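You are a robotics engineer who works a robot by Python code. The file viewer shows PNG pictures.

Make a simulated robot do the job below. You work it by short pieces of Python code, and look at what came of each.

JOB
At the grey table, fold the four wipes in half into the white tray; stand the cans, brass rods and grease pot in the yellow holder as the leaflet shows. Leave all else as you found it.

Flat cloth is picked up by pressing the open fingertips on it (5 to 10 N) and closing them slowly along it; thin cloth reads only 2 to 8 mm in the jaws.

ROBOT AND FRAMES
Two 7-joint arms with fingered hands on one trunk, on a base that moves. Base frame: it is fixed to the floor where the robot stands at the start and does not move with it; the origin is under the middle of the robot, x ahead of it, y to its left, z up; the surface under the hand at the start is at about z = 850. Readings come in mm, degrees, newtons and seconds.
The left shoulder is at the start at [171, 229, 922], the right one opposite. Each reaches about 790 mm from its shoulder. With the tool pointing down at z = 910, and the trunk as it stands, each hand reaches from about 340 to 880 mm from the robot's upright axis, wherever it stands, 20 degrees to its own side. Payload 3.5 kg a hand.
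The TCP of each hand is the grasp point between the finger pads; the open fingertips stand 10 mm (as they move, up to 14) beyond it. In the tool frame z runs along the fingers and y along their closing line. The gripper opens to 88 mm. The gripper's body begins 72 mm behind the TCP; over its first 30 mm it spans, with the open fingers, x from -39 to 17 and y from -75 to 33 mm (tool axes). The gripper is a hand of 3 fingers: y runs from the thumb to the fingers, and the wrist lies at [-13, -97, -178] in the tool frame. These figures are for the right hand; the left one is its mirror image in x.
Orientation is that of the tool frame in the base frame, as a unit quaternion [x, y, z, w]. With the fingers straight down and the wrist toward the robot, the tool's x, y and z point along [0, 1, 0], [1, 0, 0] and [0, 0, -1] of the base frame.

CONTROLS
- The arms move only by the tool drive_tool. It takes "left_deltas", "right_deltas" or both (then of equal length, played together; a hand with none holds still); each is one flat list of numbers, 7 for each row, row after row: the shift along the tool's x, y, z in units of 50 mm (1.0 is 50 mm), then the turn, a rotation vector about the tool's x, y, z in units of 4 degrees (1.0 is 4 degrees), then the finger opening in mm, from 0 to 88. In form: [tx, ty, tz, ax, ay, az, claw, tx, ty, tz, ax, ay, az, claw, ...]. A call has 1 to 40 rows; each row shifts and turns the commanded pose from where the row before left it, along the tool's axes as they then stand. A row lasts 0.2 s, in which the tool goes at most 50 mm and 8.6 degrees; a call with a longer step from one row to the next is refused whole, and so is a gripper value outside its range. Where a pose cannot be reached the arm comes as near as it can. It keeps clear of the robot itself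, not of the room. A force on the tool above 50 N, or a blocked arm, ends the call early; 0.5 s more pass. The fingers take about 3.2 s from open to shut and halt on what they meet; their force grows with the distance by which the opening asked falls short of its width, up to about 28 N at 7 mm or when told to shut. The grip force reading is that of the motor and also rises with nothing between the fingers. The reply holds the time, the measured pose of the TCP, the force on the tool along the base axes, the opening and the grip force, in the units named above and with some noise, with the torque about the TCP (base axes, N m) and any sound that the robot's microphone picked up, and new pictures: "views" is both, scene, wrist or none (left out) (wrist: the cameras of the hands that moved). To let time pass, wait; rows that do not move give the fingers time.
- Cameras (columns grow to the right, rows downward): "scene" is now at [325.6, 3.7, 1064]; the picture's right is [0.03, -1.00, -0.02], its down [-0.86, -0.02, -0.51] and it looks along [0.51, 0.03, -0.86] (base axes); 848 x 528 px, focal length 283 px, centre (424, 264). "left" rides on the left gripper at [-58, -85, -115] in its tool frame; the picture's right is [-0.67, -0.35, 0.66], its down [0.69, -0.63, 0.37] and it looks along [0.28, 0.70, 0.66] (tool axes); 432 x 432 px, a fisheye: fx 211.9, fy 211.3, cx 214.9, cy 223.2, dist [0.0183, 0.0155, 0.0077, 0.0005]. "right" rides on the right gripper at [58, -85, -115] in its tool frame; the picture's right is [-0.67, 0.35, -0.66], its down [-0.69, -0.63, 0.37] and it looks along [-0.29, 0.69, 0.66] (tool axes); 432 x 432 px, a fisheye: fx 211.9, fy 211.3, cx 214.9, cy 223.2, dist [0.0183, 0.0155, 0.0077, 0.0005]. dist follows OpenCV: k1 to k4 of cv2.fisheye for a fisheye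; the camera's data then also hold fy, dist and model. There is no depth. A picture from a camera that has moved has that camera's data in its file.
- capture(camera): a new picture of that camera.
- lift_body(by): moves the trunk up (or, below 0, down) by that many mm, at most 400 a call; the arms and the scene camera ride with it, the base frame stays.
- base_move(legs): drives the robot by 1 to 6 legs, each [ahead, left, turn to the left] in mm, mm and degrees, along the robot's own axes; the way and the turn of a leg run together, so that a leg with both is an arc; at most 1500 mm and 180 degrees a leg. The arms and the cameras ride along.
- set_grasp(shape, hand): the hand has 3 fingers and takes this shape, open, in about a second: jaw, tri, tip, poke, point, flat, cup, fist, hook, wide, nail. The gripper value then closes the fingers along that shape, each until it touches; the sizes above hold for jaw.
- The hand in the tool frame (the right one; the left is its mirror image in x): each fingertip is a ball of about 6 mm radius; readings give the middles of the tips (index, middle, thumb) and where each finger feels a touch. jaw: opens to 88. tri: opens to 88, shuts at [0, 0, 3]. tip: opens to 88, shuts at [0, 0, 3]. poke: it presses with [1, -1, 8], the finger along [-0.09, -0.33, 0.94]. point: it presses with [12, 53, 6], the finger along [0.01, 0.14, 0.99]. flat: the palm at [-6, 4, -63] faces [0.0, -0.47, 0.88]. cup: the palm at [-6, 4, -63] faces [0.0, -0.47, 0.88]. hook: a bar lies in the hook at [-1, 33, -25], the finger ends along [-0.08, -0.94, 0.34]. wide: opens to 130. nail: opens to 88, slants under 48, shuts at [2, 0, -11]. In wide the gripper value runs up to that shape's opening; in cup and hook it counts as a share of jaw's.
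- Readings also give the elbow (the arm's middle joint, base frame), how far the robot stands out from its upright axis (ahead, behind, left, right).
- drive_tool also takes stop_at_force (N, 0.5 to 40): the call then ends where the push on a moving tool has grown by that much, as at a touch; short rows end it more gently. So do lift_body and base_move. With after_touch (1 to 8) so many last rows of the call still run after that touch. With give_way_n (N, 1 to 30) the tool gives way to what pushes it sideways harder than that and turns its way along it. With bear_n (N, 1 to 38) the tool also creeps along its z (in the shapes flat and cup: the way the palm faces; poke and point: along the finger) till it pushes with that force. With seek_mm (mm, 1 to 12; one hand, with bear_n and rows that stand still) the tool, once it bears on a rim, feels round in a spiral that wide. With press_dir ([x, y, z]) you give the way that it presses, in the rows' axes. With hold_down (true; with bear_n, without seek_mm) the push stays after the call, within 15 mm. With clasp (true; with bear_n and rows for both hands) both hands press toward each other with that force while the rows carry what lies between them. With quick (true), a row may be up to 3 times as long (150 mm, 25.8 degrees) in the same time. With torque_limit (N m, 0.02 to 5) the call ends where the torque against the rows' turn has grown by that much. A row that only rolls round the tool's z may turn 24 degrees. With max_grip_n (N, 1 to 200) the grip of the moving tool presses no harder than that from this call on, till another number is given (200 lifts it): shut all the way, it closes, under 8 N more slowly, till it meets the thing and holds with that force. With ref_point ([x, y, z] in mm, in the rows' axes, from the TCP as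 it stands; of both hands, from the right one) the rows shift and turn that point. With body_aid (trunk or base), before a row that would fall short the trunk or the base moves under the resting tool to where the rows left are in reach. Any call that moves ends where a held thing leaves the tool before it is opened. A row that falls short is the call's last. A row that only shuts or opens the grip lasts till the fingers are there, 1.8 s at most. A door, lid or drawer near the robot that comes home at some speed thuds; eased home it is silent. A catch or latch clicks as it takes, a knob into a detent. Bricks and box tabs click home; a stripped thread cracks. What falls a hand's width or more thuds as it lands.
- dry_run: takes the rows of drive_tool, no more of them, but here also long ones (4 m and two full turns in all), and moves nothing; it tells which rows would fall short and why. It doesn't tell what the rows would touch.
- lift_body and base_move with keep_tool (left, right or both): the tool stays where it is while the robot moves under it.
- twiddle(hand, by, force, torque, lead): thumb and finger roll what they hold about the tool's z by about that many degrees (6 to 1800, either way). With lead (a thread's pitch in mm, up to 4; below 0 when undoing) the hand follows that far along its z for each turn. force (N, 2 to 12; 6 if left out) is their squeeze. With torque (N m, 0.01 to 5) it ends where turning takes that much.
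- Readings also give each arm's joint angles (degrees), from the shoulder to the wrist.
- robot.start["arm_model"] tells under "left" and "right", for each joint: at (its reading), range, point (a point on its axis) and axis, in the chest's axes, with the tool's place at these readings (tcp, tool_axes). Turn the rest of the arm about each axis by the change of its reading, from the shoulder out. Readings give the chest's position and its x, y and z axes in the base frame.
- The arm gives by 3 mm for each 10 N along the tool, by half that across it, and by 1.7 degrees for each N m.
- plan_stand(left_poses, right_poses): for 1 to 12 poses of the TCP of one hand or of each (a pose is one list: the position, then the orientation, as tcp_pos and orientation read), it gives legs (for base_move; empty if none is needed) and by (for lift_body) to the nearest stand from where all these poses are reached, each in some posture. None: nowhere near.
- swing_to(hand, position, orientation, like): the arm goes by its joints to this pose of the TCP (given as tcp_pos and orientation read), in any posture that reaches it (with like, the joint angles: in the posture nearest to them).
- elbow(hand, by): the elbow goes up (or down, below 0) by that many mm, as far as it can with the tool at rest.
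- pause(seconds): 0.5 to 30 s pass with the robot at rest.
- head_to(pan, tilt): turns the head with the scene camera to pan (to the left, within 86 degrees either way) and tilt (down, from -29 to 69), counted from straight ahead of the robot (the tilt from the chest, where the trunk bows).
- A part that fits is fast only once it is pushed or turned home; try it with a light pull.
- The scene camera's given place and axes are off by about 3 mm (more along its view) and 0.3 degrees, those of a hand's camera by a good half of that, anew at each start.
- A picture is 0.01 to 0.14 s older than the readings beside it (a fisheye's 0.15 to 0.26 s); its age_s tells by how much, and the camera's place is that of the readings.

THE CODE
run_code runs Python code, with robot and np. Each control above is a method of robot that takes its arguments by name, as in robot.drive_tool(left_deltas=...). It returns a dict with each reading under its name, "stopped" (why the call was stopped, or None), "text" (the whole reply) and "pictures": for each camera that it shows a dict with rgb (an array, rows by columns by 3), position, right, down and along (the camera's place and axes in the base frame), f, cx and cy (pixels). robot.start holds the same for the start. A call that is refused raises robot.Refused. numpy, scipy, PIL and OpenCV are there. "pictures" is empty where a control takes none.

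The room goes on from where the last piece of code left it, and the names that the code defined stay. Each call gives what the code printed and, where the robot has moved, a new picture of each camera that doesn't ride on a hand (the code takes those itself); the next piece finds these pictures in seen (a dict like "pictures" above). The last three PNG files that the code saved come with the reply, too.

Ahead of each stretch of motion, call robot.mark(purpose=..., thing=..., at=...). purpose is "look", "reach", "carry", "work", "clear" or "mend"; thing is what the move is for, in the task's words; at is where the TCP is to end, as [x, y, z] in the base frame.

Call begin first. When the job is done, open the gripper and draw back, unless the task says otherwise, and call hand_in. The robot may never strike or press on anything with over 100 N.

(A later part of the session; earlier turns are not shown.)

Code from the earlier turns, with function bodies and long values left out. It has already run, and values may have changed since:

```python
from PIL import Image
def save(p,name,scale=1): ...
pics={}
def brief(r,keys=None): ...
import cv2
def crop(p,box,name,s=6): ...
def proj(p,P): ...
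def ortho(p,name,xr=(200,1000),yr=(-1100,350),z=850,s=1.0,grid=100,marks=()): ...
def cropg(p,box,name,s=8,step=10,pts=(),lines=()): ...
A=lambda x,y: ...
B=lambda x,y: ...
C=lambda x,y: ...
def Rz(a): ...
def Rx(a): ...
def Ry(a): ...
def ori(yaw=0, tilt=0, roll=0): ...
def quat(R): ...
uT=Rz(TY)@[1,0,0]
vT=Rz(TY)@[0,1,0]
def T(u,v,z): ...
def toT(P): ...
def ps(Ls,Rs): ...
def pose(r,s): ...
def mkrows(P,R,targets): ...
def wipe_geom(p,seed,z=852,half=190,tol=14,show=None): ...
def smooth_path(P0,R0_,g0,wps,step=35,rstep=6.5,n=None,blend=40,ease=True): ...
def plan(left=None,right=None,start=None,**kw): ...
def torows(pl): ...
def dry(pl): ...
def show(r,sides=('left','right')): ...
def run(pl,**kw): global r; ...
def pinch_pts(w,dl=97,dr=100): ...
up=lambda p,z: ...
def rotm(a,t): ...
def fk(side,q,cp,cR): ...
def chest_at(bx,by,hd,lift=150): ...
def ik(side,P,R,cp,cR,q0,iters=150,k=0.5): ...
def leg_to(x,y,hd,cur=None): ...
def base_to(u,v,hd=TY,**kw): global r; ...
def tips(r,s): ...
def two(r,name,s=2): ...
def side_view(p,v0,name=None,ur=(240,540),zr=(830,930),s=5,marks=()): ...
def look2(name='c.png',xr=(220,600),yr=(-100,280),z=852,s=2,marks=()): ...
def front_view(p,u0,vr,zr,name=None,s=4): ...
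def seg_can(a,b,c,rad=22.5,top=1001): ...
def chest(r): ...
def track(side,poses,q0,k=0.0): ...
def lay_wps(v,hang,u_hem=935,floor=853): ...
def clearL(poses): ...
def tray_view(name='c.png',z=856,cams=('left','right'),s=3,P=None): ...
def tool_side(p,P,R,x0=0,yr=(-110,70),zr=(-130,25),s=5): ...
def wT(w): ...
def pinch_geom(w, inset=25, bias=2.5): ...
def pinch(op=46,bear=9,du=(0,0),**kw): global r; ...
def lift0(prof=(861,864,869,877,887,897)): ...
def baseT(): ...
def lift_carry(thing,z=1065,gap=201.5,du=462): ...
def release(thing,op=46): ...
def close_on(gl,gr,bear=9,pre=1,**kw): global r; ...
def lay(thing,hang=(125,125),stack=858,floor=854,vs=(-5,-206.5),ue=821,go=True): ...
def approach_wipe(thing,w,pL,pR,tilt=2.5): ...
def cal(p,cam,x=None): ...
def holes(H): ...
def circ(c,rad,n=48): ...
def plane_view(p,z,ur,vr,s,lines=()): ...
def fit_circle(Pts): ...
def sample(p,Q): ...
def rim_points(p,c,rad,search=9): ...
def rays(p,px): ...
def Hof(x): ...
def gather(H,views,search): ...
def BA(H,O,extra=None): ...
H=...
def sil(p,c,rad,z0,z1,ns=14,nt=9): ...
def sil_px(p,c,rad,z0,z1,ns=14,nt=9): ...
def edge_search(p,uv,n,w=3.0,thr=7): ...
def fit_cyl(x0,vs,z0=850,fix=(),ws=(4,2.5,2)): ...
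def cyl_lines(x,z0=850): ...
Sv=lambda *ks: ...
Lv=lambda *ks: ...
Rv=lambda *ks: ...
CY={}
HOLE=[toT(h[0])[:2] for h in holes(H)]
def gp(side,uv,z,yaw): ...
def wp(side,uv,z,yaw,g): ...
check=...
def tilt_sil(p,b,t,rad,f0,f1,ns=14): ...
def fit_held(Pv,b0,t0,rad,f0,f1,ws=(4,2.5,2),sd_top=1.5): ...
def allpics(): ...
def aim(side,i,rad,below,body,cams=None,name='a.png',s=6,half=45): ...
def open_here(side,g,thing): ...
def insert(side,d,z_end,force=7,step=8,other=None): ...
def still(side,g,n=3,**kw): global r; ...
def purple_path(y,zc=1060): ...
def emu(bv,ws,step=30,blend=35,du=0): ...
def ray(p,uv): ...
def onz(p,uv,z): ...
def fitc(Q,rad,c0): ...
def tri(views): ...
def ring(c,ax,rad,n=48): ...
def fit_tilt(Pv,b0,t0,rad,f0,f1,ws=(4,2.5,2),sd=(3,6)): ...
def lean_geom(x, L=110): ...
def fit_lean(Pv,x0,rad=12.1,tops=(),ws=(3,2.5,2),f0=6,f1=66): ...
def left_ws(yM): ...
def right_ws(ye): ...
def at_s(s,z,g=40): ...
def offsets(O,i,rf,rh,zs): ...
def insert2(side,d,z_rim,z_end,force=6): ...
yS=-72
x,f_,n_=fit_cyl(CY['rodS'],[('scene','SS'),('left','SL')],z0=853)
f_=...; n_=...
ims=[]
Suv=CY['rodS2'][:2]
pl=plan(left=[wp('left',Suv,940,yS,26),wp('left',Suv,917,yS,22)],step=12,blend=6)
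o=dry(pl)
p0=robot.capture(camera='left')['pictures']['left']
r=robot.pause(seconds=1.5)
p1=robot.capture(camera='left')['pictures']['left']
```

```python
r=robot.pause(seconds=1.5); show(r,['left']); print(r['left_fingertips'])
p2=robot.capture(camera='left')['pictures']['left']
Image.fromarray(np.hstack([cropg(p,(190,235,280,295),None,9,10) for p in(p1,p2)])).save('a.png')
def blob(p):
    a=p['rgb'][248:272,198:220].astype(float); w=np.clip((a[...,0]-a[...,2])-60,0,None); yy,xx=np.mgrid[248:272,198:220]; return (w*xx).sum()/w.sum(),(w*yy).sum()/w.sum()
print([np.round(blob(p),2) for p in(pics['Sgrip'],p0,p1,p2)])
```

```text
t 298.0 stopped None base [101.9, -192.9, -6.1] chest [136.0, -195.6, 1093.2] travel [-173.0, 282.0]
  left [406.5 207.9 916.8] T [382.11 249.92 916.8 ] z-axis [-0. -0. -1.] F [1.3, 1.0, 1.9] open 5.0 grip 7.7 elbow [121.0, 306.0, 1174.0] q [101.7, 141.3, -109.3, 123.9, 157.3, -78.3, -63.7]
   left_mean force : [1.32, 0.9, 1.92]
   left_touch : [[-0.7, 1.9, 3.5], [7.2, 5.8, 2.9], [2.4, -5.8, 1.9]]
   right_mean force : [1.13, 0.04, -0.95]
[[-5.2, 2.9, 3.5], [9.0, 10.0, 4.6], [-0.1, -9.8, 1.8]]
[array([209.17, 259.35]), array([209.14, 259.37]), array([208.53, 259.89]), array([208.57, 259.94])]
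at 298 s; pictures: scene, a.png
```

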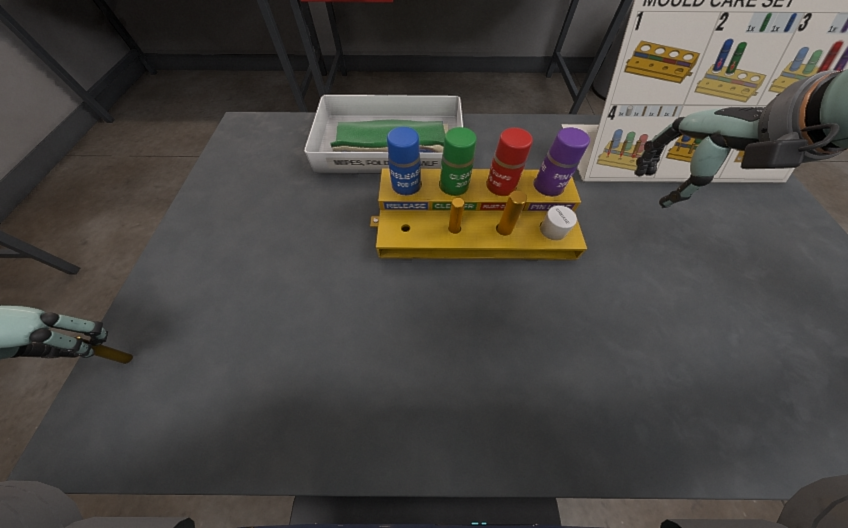

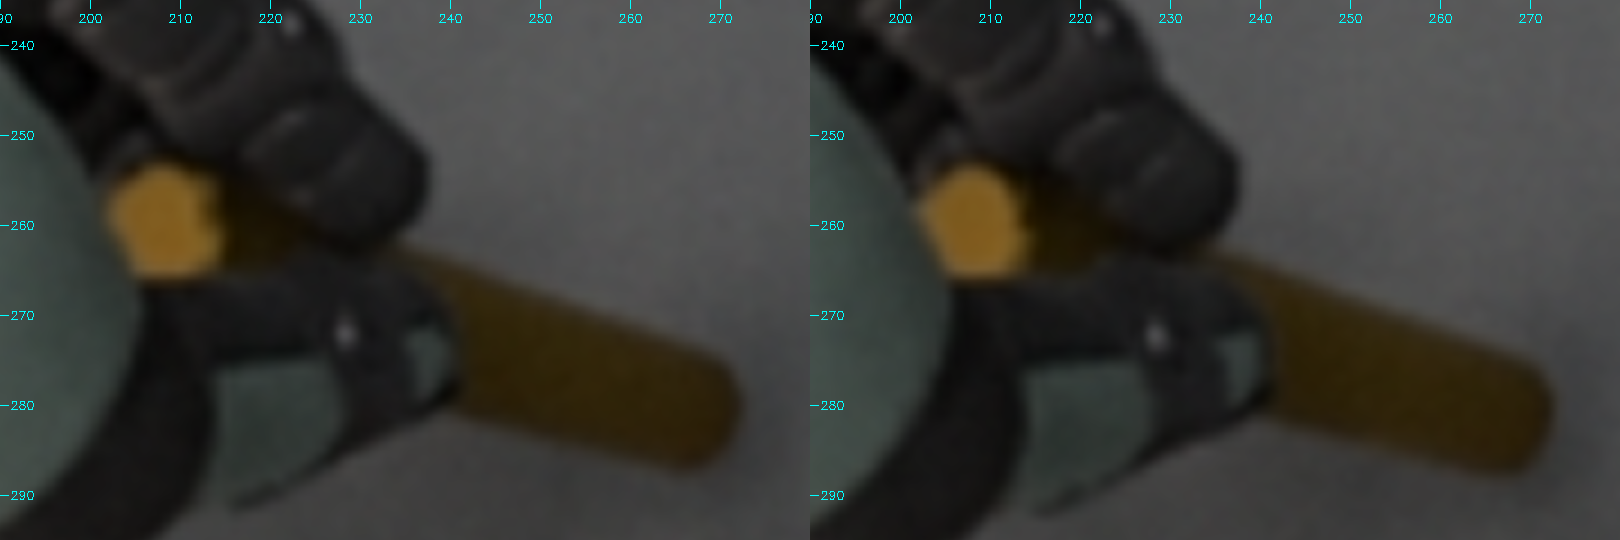

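```python
P,R=pose(r,'left'); belowS=P[2]-852; print(belowS)
y=-72; xd=np.array([-np.sin(np.radians(y)),np.cos(np.radians(y))]); h4=HOLE[4]-1.0*xd
ws=[(up(P,932),R,0),wp('left',(395,225),962,y,0),wp('left',(480,60),970,y,0),wp('left',(590,-135),967,y,0),wp('left',h4,958,y,0)]
pl=plan(left=ws,step=24,blend=20); o=dry(pl)
o2=dry(plan(left=ws+[wp('left',h4,916,y,0)],step=24,blend=20))
if 'every row' in o['text'] and 'every row' in o2['text']:
    robot.mark(purpose="carry",thing="small brass rod",at=gp('left',h4,922,y)[0].tolist())
    run(pl,views='both'); show(r,['left']); print(r['left_fingertips'])
    PP={c:cal(robot.capture(camera=c)['pictures'][c],c) for c in('scene','left','right')}
    hc,hr=holes(H)[4]; ims=[]
    for c,hf in(('scene',12),('left',15),('right',12)):
        u,v=proj(PP[c],hc); s=600//(2*hf); ims.append(cropg(PP[c],(int(u)-hf,int(v)-hf,int(u)+hf,int(v)+hf),None,s,4))
    Image.fromarray(np.hstack(ims)).save('a.png')
    cropg(PP['left'],(150,190,330,330),'b.png',6,10);
```

```text
64.79999999999995
DRY 23 rows: every row is in reach
DRY 24 rows: every row is in reach
t 303.6 stopped None base [101.9, -192.9, -6.1] chest [138.0, -197.0, 1092.1] travel [-173.0, 282.0]
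  left [ 577.2 -208.   958.9] T [ 596.03 -145.49  958.9 ] z-axis [ 0. -0. -1.] F [-0.1, 1.2, -0.6] open 5.8 grip 8.1 elbow [480.0, 161.0, 1191.0] q [110.0, 61.9, -88.7, 113.2, 115.2, -47.6, 13.1]
   left_touch : [[-1.2, 2.2, 3.1], [7.9, 5.3, 2.9], [1.9, -6.4, 2.2]]
   left joints allow a turn about the tool's z of : [70.0, -150.0]
[[-4.5, 4.4, 2.5], [8.9, 9.8, 3.7], [-0.1, -9.8, 1.8]]
at 304 s; pictures: scene, a.png, b.png
```

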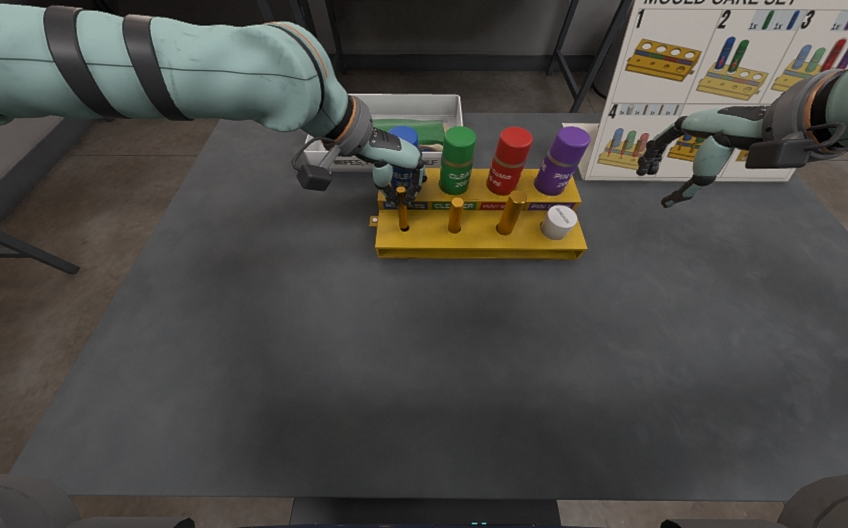

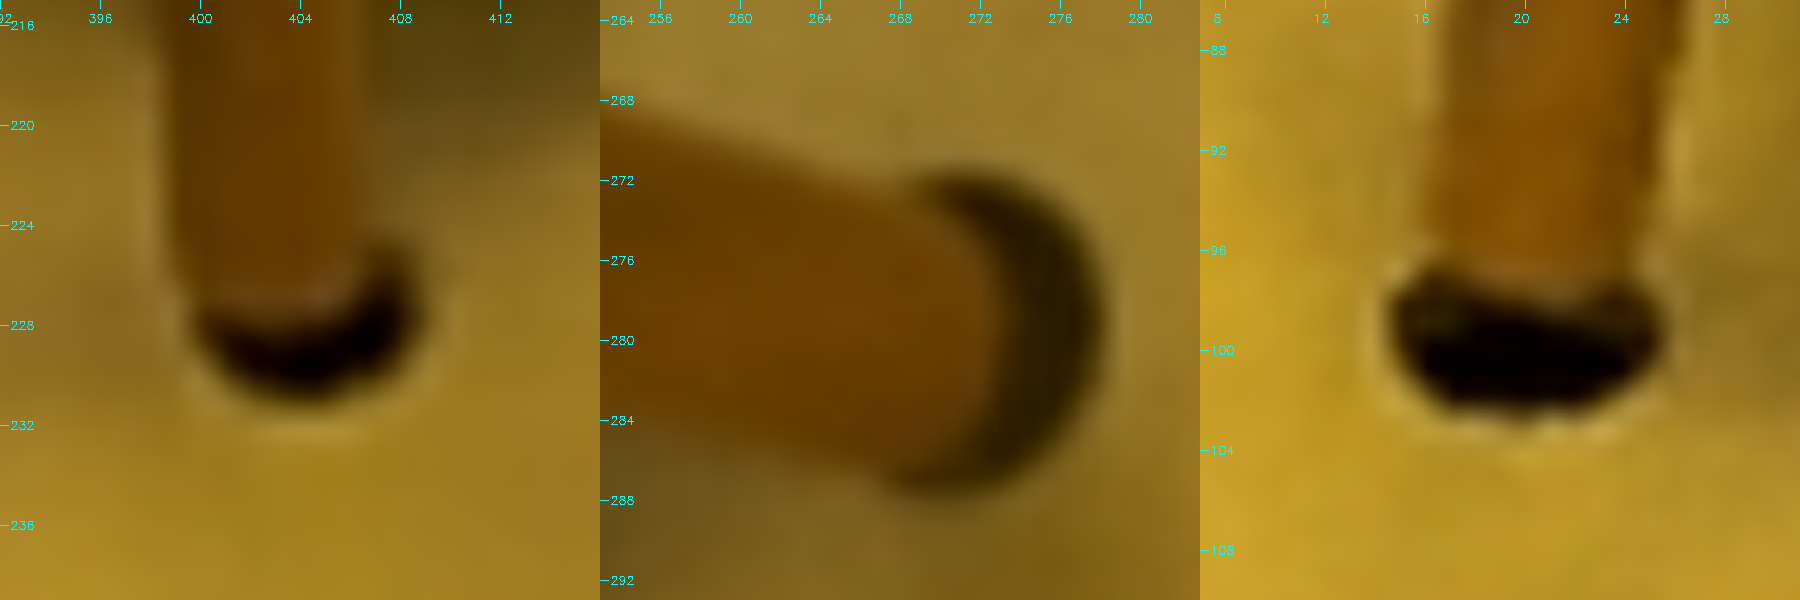

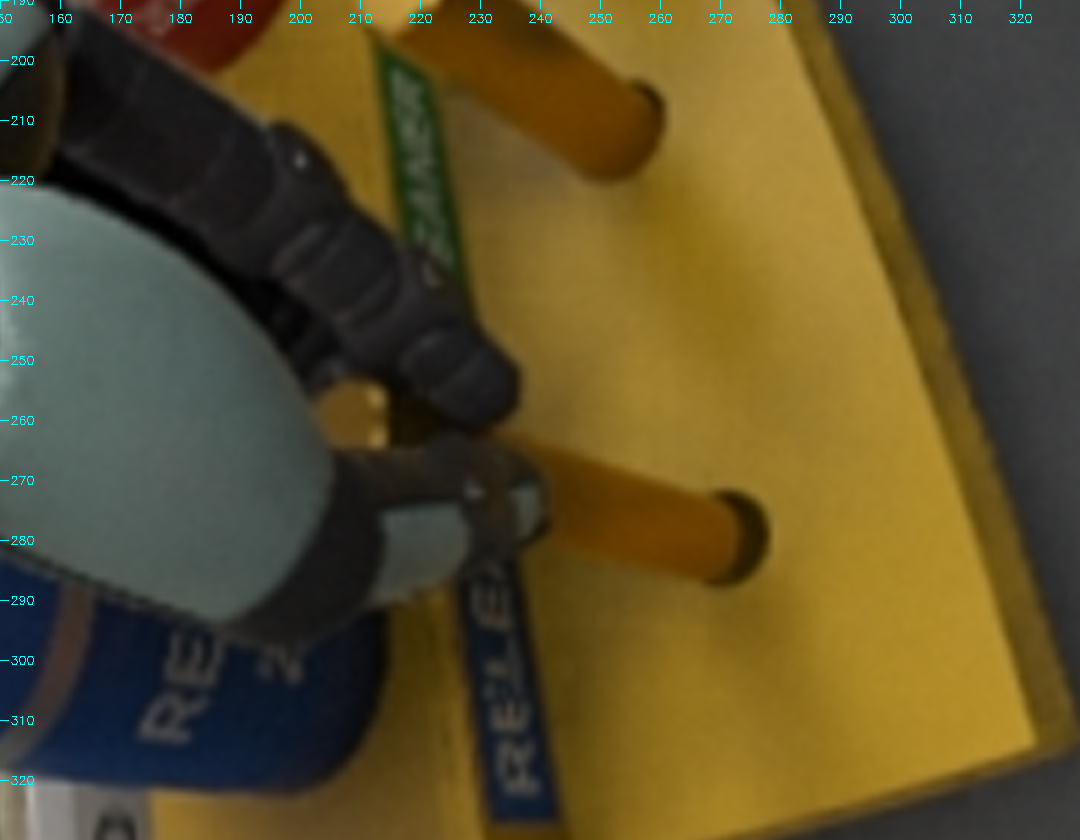

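```python
O={'left':([(268.5,273.3),(271,274.7),(272.6,277),(273.1,280),(272.5,283),(270.5,285.5),(267.5,286.6)],[(269.5,271.7),(273,271.7),(276,273.6),(277.9,277),(278.2,280),(277,283.7),(274.3,286.6),(271,287.8),(267.7,287.4)]),
'scene':([(398.9,225.3),(399.8,226.8),(401.5,227.9),(403.5,228.1),(405.4,227.4),(406.4,225.8)],[(399.7,228),(400.8,229.9),(403.8,231.2),(407,230.3),(408.9,228),(408.7,226)]),
'right':([(16.2,95.3),(17.6,97),(20.3,98.1),(23,97.8),(24.7,96.4)],[(15.3,96.9),(14.4,98.7),(15.6,101),(18,102.3),(20.5,102.6),(23.5,102),(25.6,99.7)])}
offsets(O,4,6.2,8.1,(892,893,894,895,896,897))
for c,(ft,rm) in O.items(): print(c,fit_circle(onz(PP[c],rm,888.4)),fit_circle(onz(PP[c],ft,894.5)))
P,R=pose(r,'left')
(b,t),f_=fit_tilt([PP[c] for c in('scene','left','right')],T(*HOLE[4],894),T(598.5,-145,959),6.4,4,50,sd=(5,5)); print(toT(b),toT(t),f_)
for c in('scene','left','right'):
    (b1,t1),f_=fit_tilt([PP[c]],b,t,6.4,4,50,sd=(5,5)); print(c,toT(t1)[:2]-toT(b1)[:2],f_)
ims=[]
for c,hf in(('scene',30),('right',40)):
    u,v=proj(PP[c],(b+t)/2); s=720//(2*hf); ims.append(cropg(PP[c],(int(u)-hf,int(v)-hf,int(u)+hf,int(v)+hf),None,s,10,lines=[circ(b,6.4),circ(t,6.4)]))
Image.fromarray(np.hstack(ims)).save('a.png')
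```

```text
892 [('left', array([-1.78, -0.38]), 0.24, 0.11), ('scene', array([-1.67, -2.39]), 0.24, 0.11), ('right', array([-2.29, -3.34]), 0.27, 0.24)] mean [-1.91 -2.04] spread 1.5
893 [('left', array([-1.37, -0.7 ]), 0.23, 0.11), ('scene', array([-0.92, -2.3 ]), 0.23, 0.11), ('right', array([-1.79, -2.25]), 0.26, 0.24)] mean [-1.36 -1.75] spread 1.1
894 [('left', array([-0.95, -1.02]), 0.22, 0.11), ('scene', array([-0.17, -2.2 ]), 0.23, 0.11), ('right', array([-1.29, -1.15]), 0.25, 0.24)] mean [-0.8  -1.46] spread 1.0
895 [('left', array([-0.53, -1.34]), 0.2, 0.11), ('scene', array([ 0.58, -2.11]), 0.22, 0.11), ('right', array([-0.78, -0.06]), 0.25, 0.24)] mean [-0.24 -1.17] spread 1.44
896 [('left', array([-0.11, -1.67]), 0.19, 0.11), ('scene', array([ 1.33, -2.01]), 0.22, 0.11), ('right', array([-0.28,  1.04]), 0.24, 0.24)] mean [ 0.31 -0.88] spread 2.09
897 [('left', array([ 0.31, -1.99]), 0.18, 0.11), ('scene', array([ 2.09, -1.92]), 0.22, 0.11), ('right', array([0.22, 2.13]), 0.23, 0.24)] mean [ 0.87 -0.59] spread 2.79
left (array([ 595.34, -144.41]), np.float64(8.19857261723403)) (array([ 596.41, -143.34]), np.float64(6.568657868823632))
scene (array([ 597.31, -145.76]), np.float64(7.990087430045581)) (array([ 597.58, -143.6 ]), np.float64(6.484613509645355))
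right (array([ 596.99, -148.17]), np.float64(8.52147897705521)) (array([ 597.9 , -147.53]), np.float64(6.5181765217375585))
[ 598.34 -144.4   894.  ] [ 602.05 -146.42  959.  ] 0.6438356164383562
scene [-33.46  -4.45] 0.9
left [10.81 -5.61] 0.9230769230769231
right [9.12 9.96] 0.9259259259259259
at 304 s; pictures: a.png
```

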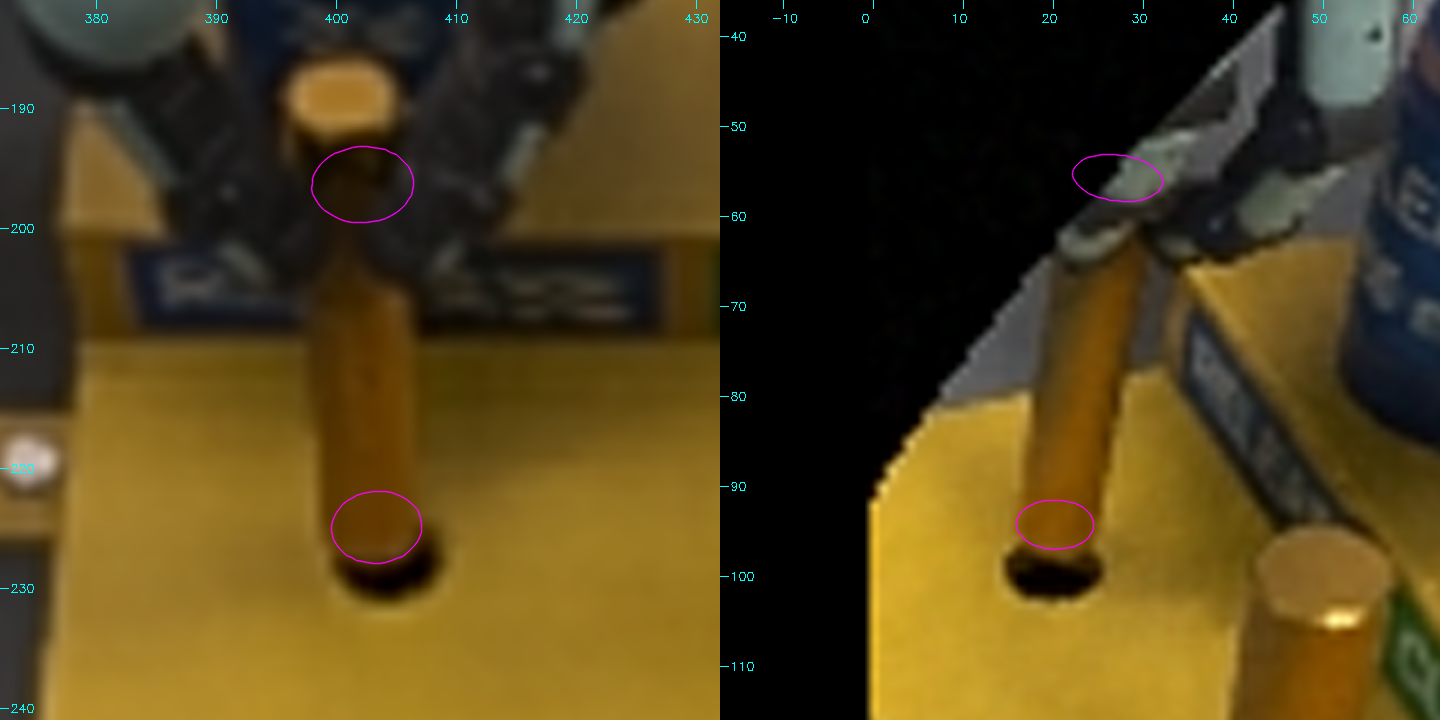

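```python
print('top',onz(PP['scene'],[(400.4,189.2)],973))
P,R=pose(r,'left'); P1=P-0.8*uT-1.4*vT
zs=[P[2],P[2]-1]+list(np.arange(P[2]-3.5,948,-2.5)); zs+=list(np.arange(zs[-1]-5,926,-5)); zs+=list(np.arange(zs[-1]-3,915,-3))
rows=[(up(P1-uT*0.025*max(953-z,0),z),R,0) for z in zs]
run({'left':rows},stop_at_force=6,views='both'); show(r,['left']); print(r['left_fingertips'],np.round(zs))
PP=allpics(); cropg(PP['left'],(150,190,330,330),'b.png',6,10);
```

```text
top [[ 602.81 -144.65]]
t 307.0 stopped stopped in row 14 (left hand): the force on the tool changed by as much as was asked; the commanded pose now lies on the row's line, as far along as the tool got base [101.9, -192.9, -6.1] chest [137.9, -197.0, 1091.6] travel [-172.0, 282.0]
  left [ 575.4 -209.6  922.3] T [ 594.42 -147.27  922.3 ] z-axis [ 0. -0. -1.] F [-0.3, -0.1, 2.7] open 4.3 grip 7.6 elbow [487.0, 156.0, 1176.0] q [107.4, 60.1, -91.8, 113.8, 108.1, -42.8, 14.5]
   left_touch : [[-1.2, 2.4, 2.6], [9.2, 6.0, 3.1], [3.1, -5.7, 2.8]]
   left joints allow a turn about the tool's z of : [80.0, -140.0]
   stopped in row 14 (left hand) : the force on the tool changed by as much as was asked; the commanded pose now lies on the row's line, as far along as the tool got
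[[-5.1, 3.2, 3.2], [9.8, 10.5, 3.9], [0.9, -9.8, 1.7]] [959. 958. 955. 953. 950. 945. 940. 935. 930. 927. 924. 921. 918. 915.]
at 307 s; pictures: scene, b.png
```

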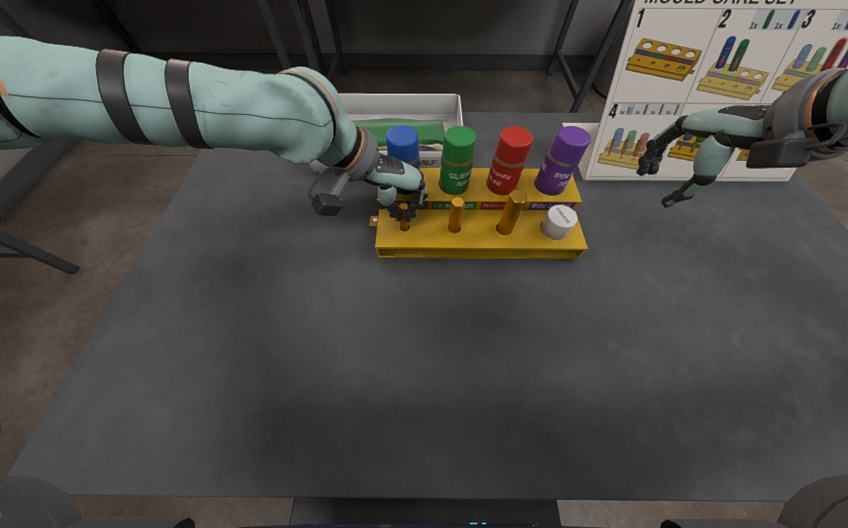

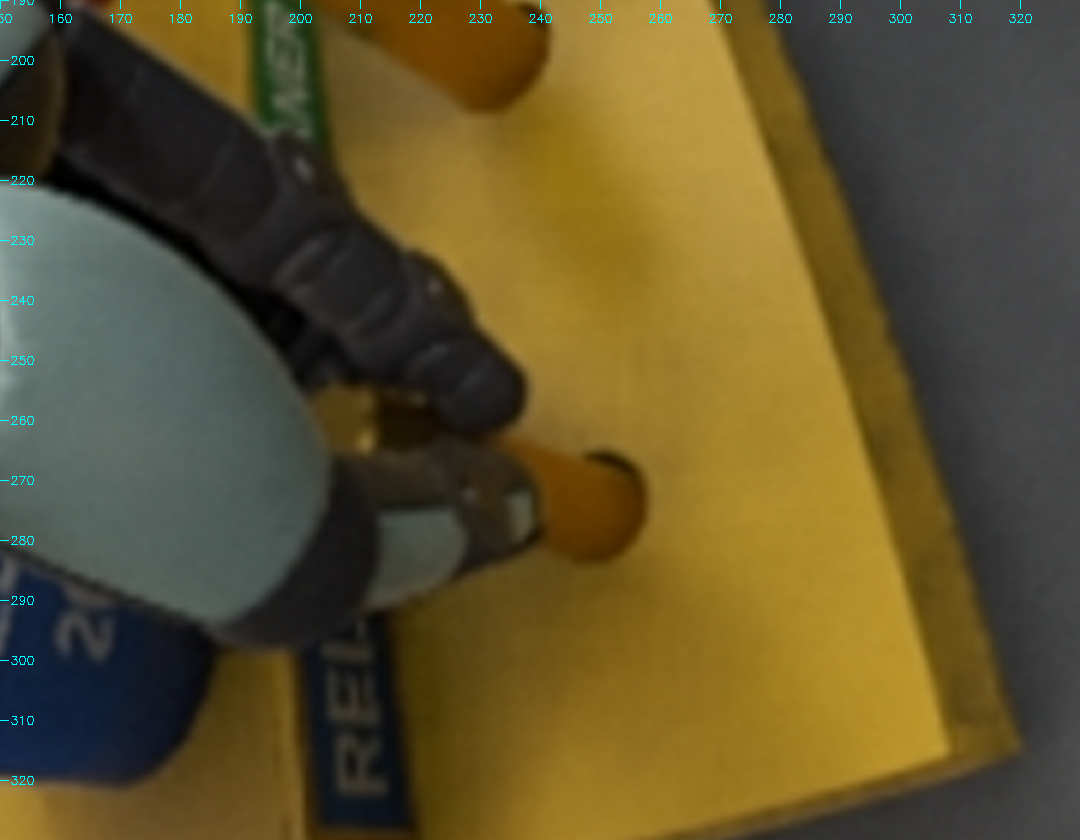

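```python
hc,hr=holes(H)[4]; ims=[]
for c,hf in(('scene',20),('right',24)):
    u,v=proj(PP[c],up(hc,912)); s=720//(2*hf); ims.append(cropg(PP[c],(int(u)-hf,int(v)-hf,int(u)+hf,int(v)+hf),None,s,4,lines=[circ(hc,hr),circ(up(hc,937),6.4)]))
Image.fromarray(np.hstack(ims)).save('a.png')
P,R=pose(r,'left'); print('grip centre',toT(P+R@np.array([5.8,-0.2,3])),HOLE[4])
```

```text
grip centre [ 599.87 -145.27  919.31] [ 597.05 -146.11]
at 307 s; pictures: a.png
```

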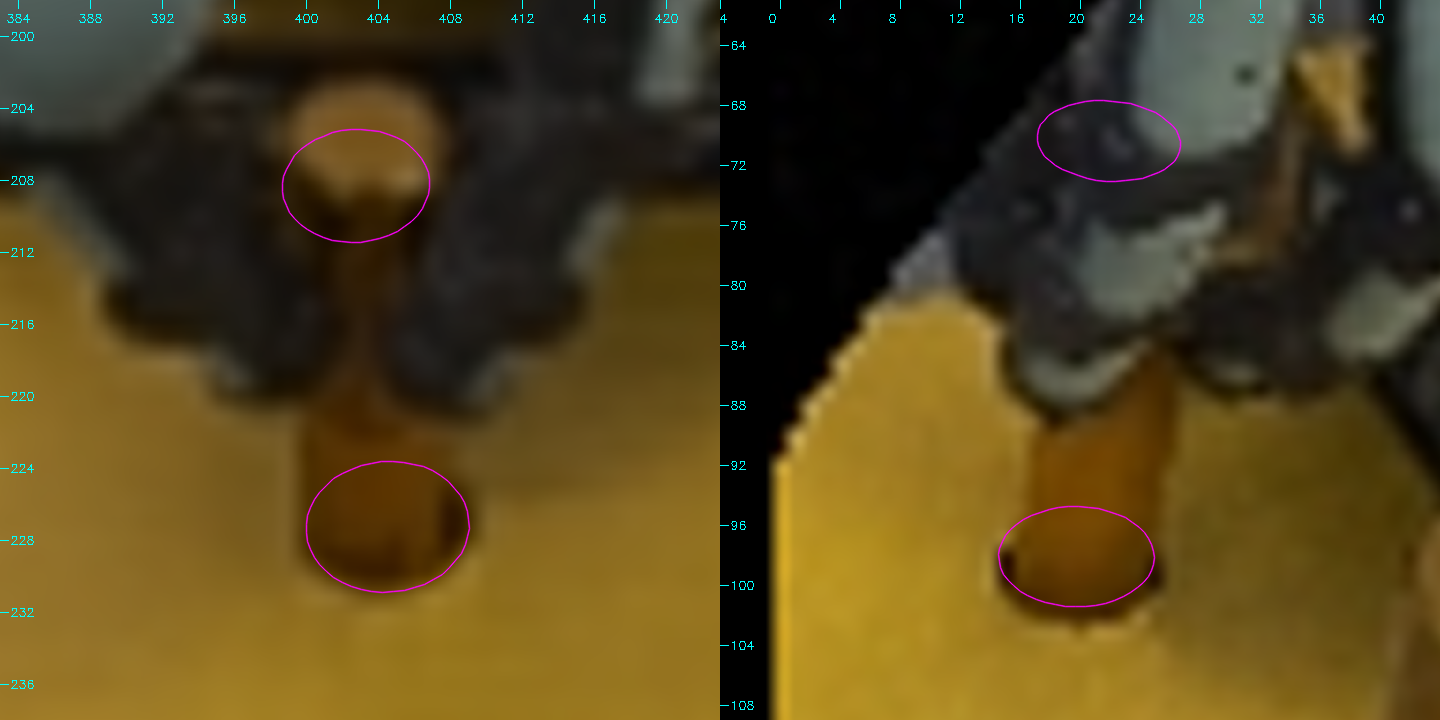

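```python
P,R=pose(r,'left'); P1=P-2.6*uT-0.3*vT
robot.mark(purpose="carry",thing="small brass rod",at=P1.tolist())
run({'left':[((P+P1)/2,R,0),(P1,R,0)]})
open_here('left',28,"small brass rod"); show(r,['left'])
PP={c:cal(robot.capture(camera=c)['pictures'][c],c) for c in('scene','left','right')}
ims=[]
for c,hf in(('scene',20),('right',24),('left',40)):
    u,v=proj(PP[c],up(hc,912)); s=640//(2*hf); ims.append(cv2.resize(cropg(PP[c],(int(u)-hf,int(v)-hf,int(u)+hf,int(v)+hf),None,s,8,lines=[circ(hc,hr),circ(up(hc,937),6.4)]),(640,640)))
Image.fromarray(np.hstack(ims)).save('a.png')
```

```text
t 309.0 stopped None base [101.9, -192.9, -6.1] chest [138.0, -197.1, 1091.6] travel [-172.0, 282.0]
  left [ 572.6 -209.3  921.7] T [ 591.6  -147.27  921.7 ] z-axis [ 0. -0. -1.] F [-0.3, -0.4, 1.6] open 26.2 grip 0.0 elbow [486.0, 157.0, 1177.0] q [107.5, 60.3, -92.0, 114.5, 107.4, -42.6, 15.2]
   left_mean force : [-0.18, -0.34, 2.16]
   right_mean force : [-0.15, -2.68, -0.63]
   left joints allow a turn about the tool's z of : [80.0, -140.0]
at 309 s; pictures: scene, a.png
```

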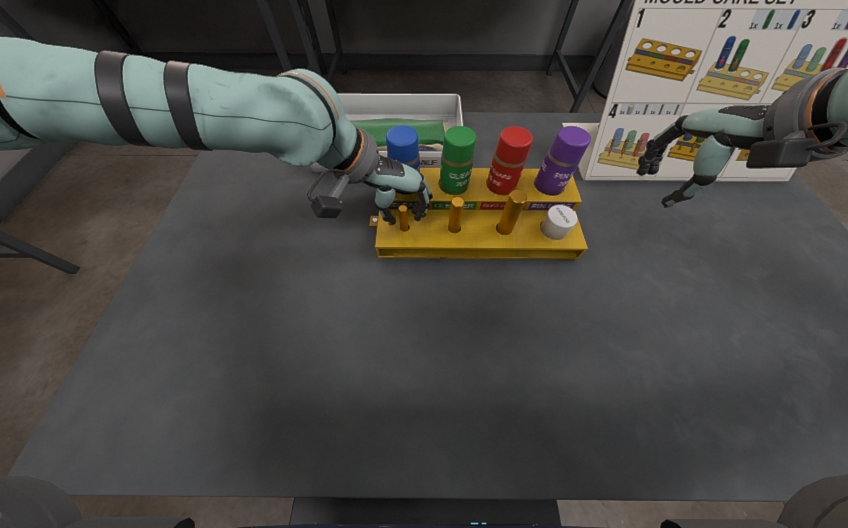

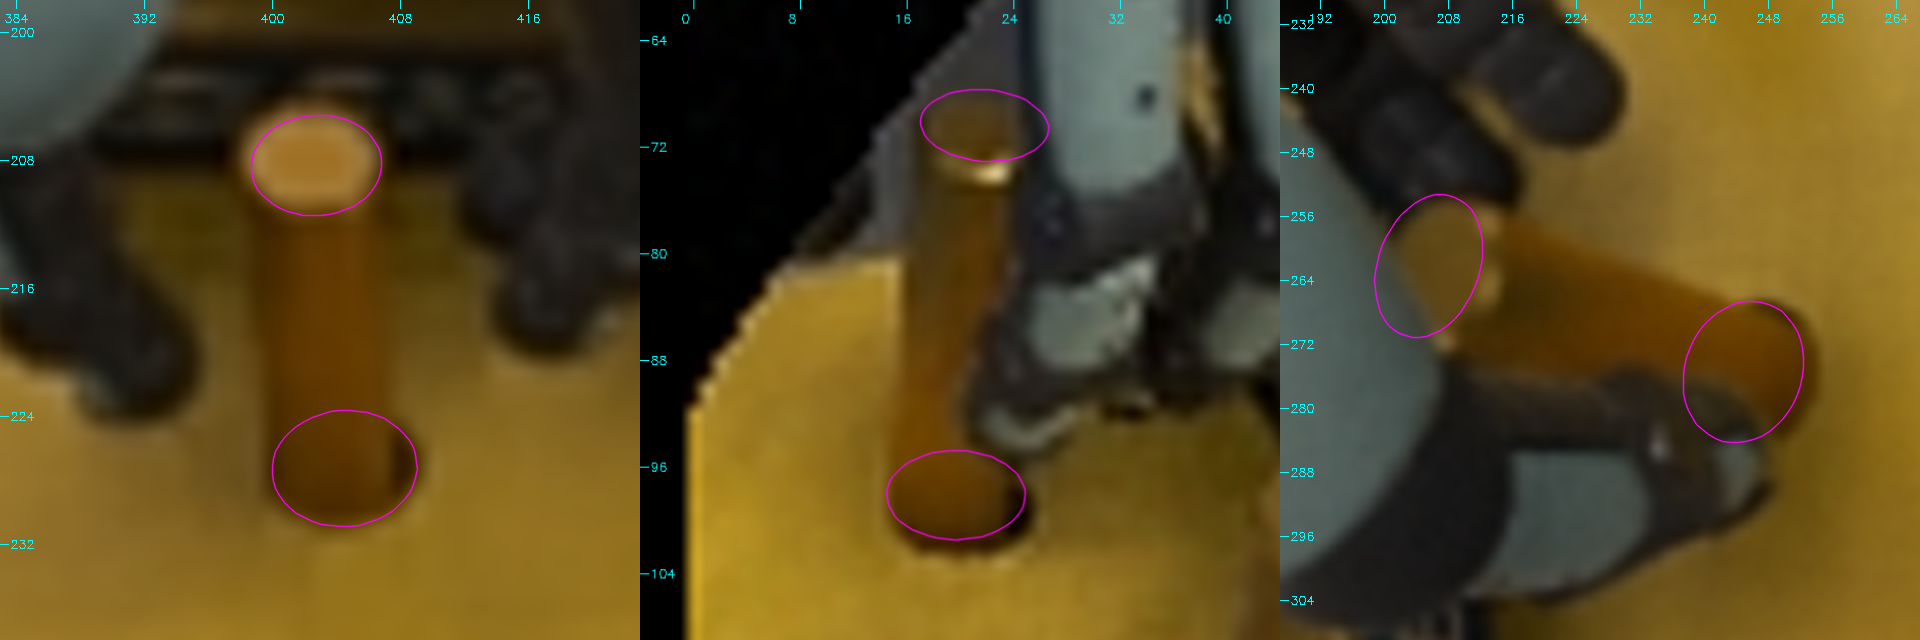

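```python
P,R=pose(r,'left')
wl=[(up(P,962),R,28),wp('left',(565,-95),995,-68,45),wp('left',(510,70),1030,-55,70)]
wr=[wp('right',(545,-505),1035,0,55),wp('right',(520,-550),1050,-8,70)]
pl=plan(left=wl,right=wr,step=26,blend=14); o=dry(pl)
for a in pl['left'][:5]: print(np.round(toT(a[0]),1),round(a[2]))
if 'every row' in o['text']:
    robot.mark(purpose="clear",thing="small brass rod",at=wl[-1][0].tolist())
    run(pl,views='both'); show(r)
    FIN={c:robot.capture(camera=c)['pictures'][c] for c in('scene','left','right')}
    cropg(FIN['scene'],(290,0,848,280),'a.png',3,0)
    Image.fromarray(np.hstack([cv2.resize(FIN[c]['rgb'],(900,900),interpolation=cv2.INTER_CUBIC) for c in('left','right')])).save('b.png')
```

```text
DRY 13 rows: every row is in reach
[ 591.6 -147.3  929.4] 28
[ 591.6 -147.3  948. ] 28
[ 586.7 -138.1  967.7] 31
[ 576.2 -118.3  980.4] 37
[565.9 -98.1 992.5] 44
t 312.2 stopped None base [101.9, -192.9, -6.1] chest [136.9, -196.3, 1091.7] travel [-172.0, 282.0]
  left [ 514.3   15.3 1031.1] T [ 509.76   69.86 1031.1 ] z-axis [-0.  0. -1.] F [-0.4, 0.0, 2.3] open 71.8 grip 0.2 elbow [276.0, 312.0, 1197.0] q [111.6, 111.5, -83.8, 133.2, 137.5, -63.6, 4.7]
  right [ 459.4 -600.7 1050.5] T [ 520.63 -548.48 1050.5 ] z-axis [-0.  0. -1.] F [0.9, 0.9, -0.9] open 69.6 grip 0.1 elbow [107.0, -718.0, 1185.0] q [115.7, 122.7, -83.3, 136.0, -115.7, 84.5, -155.2]
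   left joints allow a turn about the tool's z of : [30.0, -30.0]
   right joints allow a turn about the tool's z of : [330.0, -10.0]
at 312 s; pictures: scene, a.png, b.png
```

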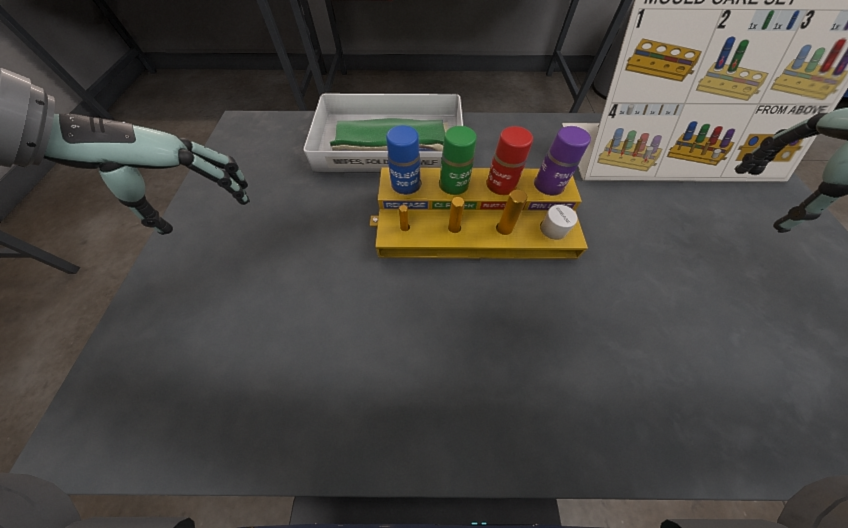

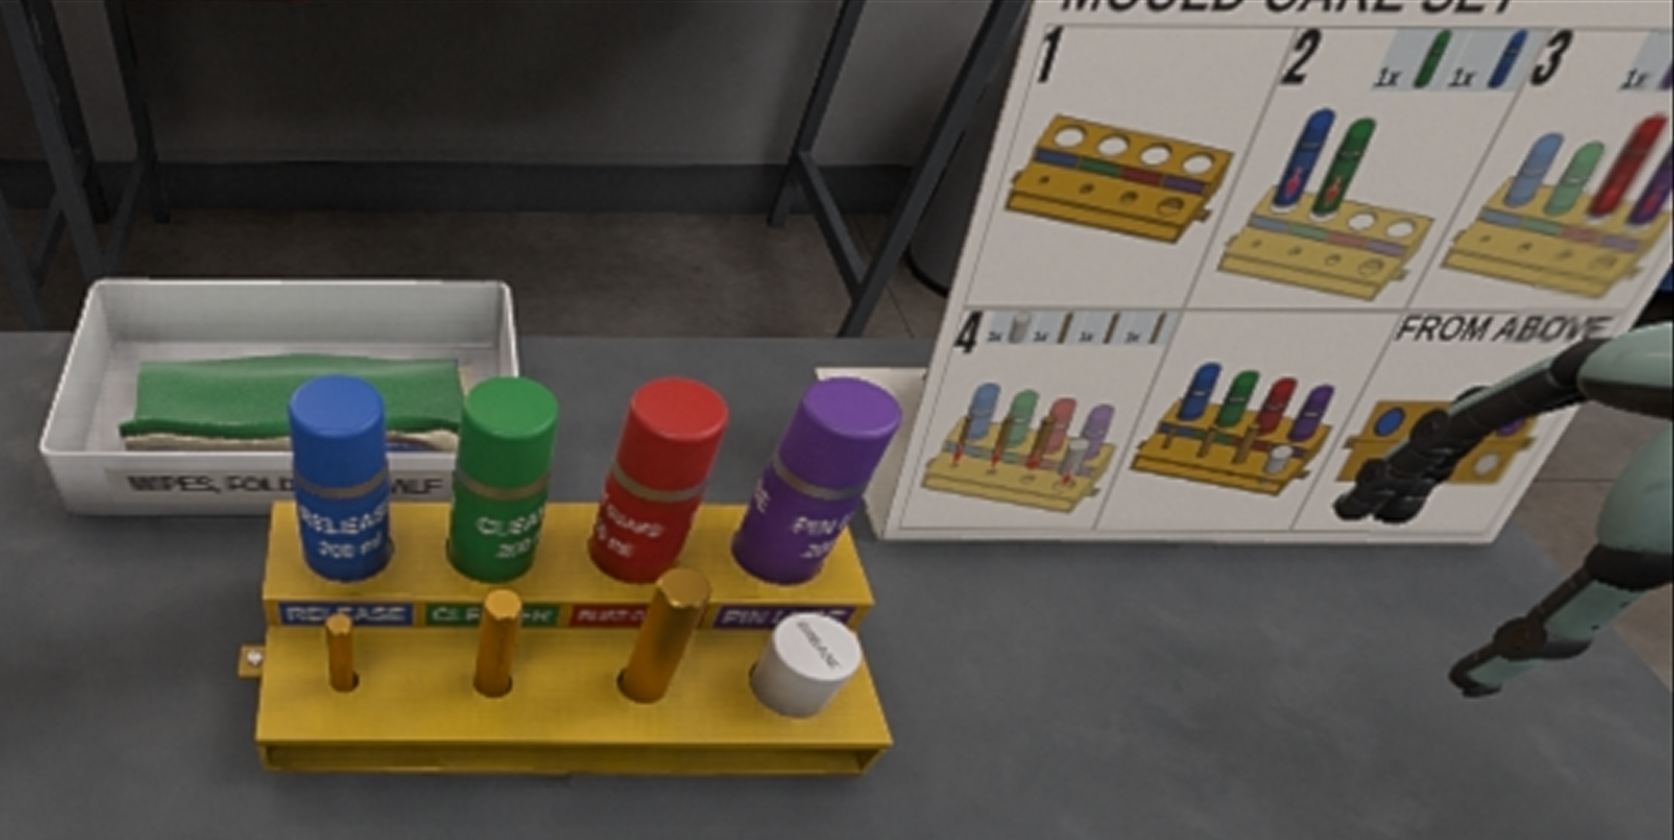

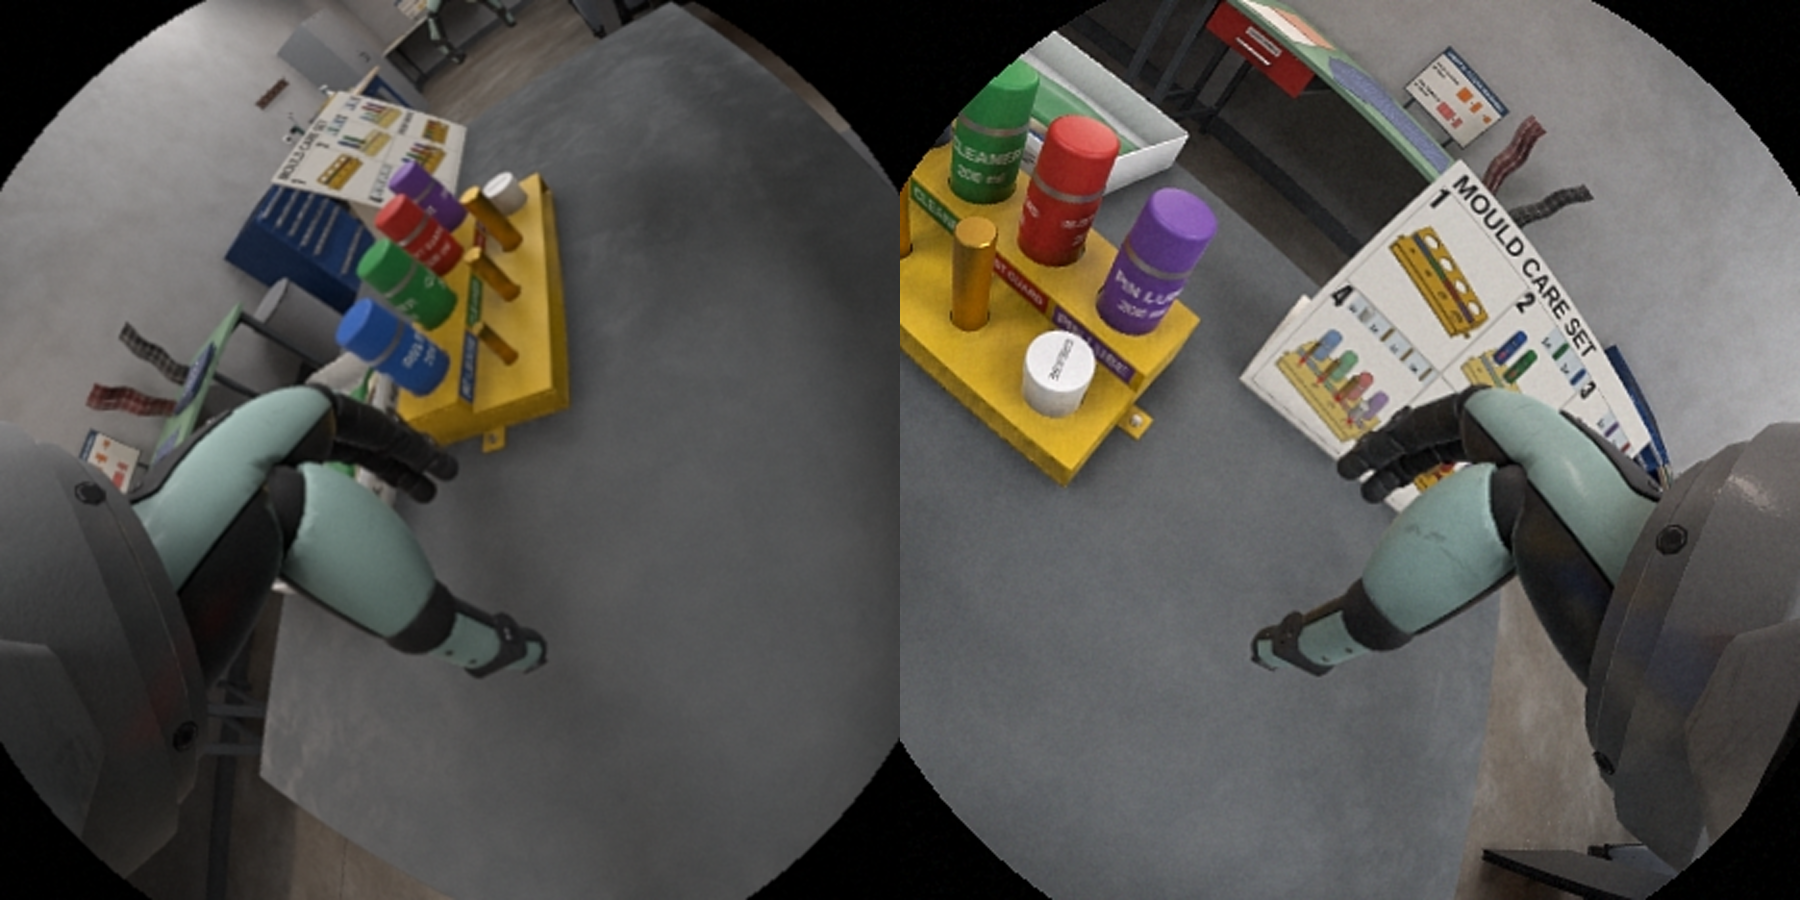

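```python
ztop=[1008,1008,1008,1008,937,952,967,924]; rads=[25,25,25,25,6.4,9.4,12.2,21.7]
L=[]
for i in range(8):
    hc,hr=holes(H)[i]; L+=[circ(hc,hr),circ(up(hc,ztop[i]),rads[i])]
cropg(cal(FIN['scene'],'scene'),(365,115,605,265),'a.png',7,0,lines=L)
cropg(cal(FIN['left'],'left'),(150,65,290,205),'b.png',7,0,lines=L);
```

```text
at 312 s; pictures: a.png, b.png
```

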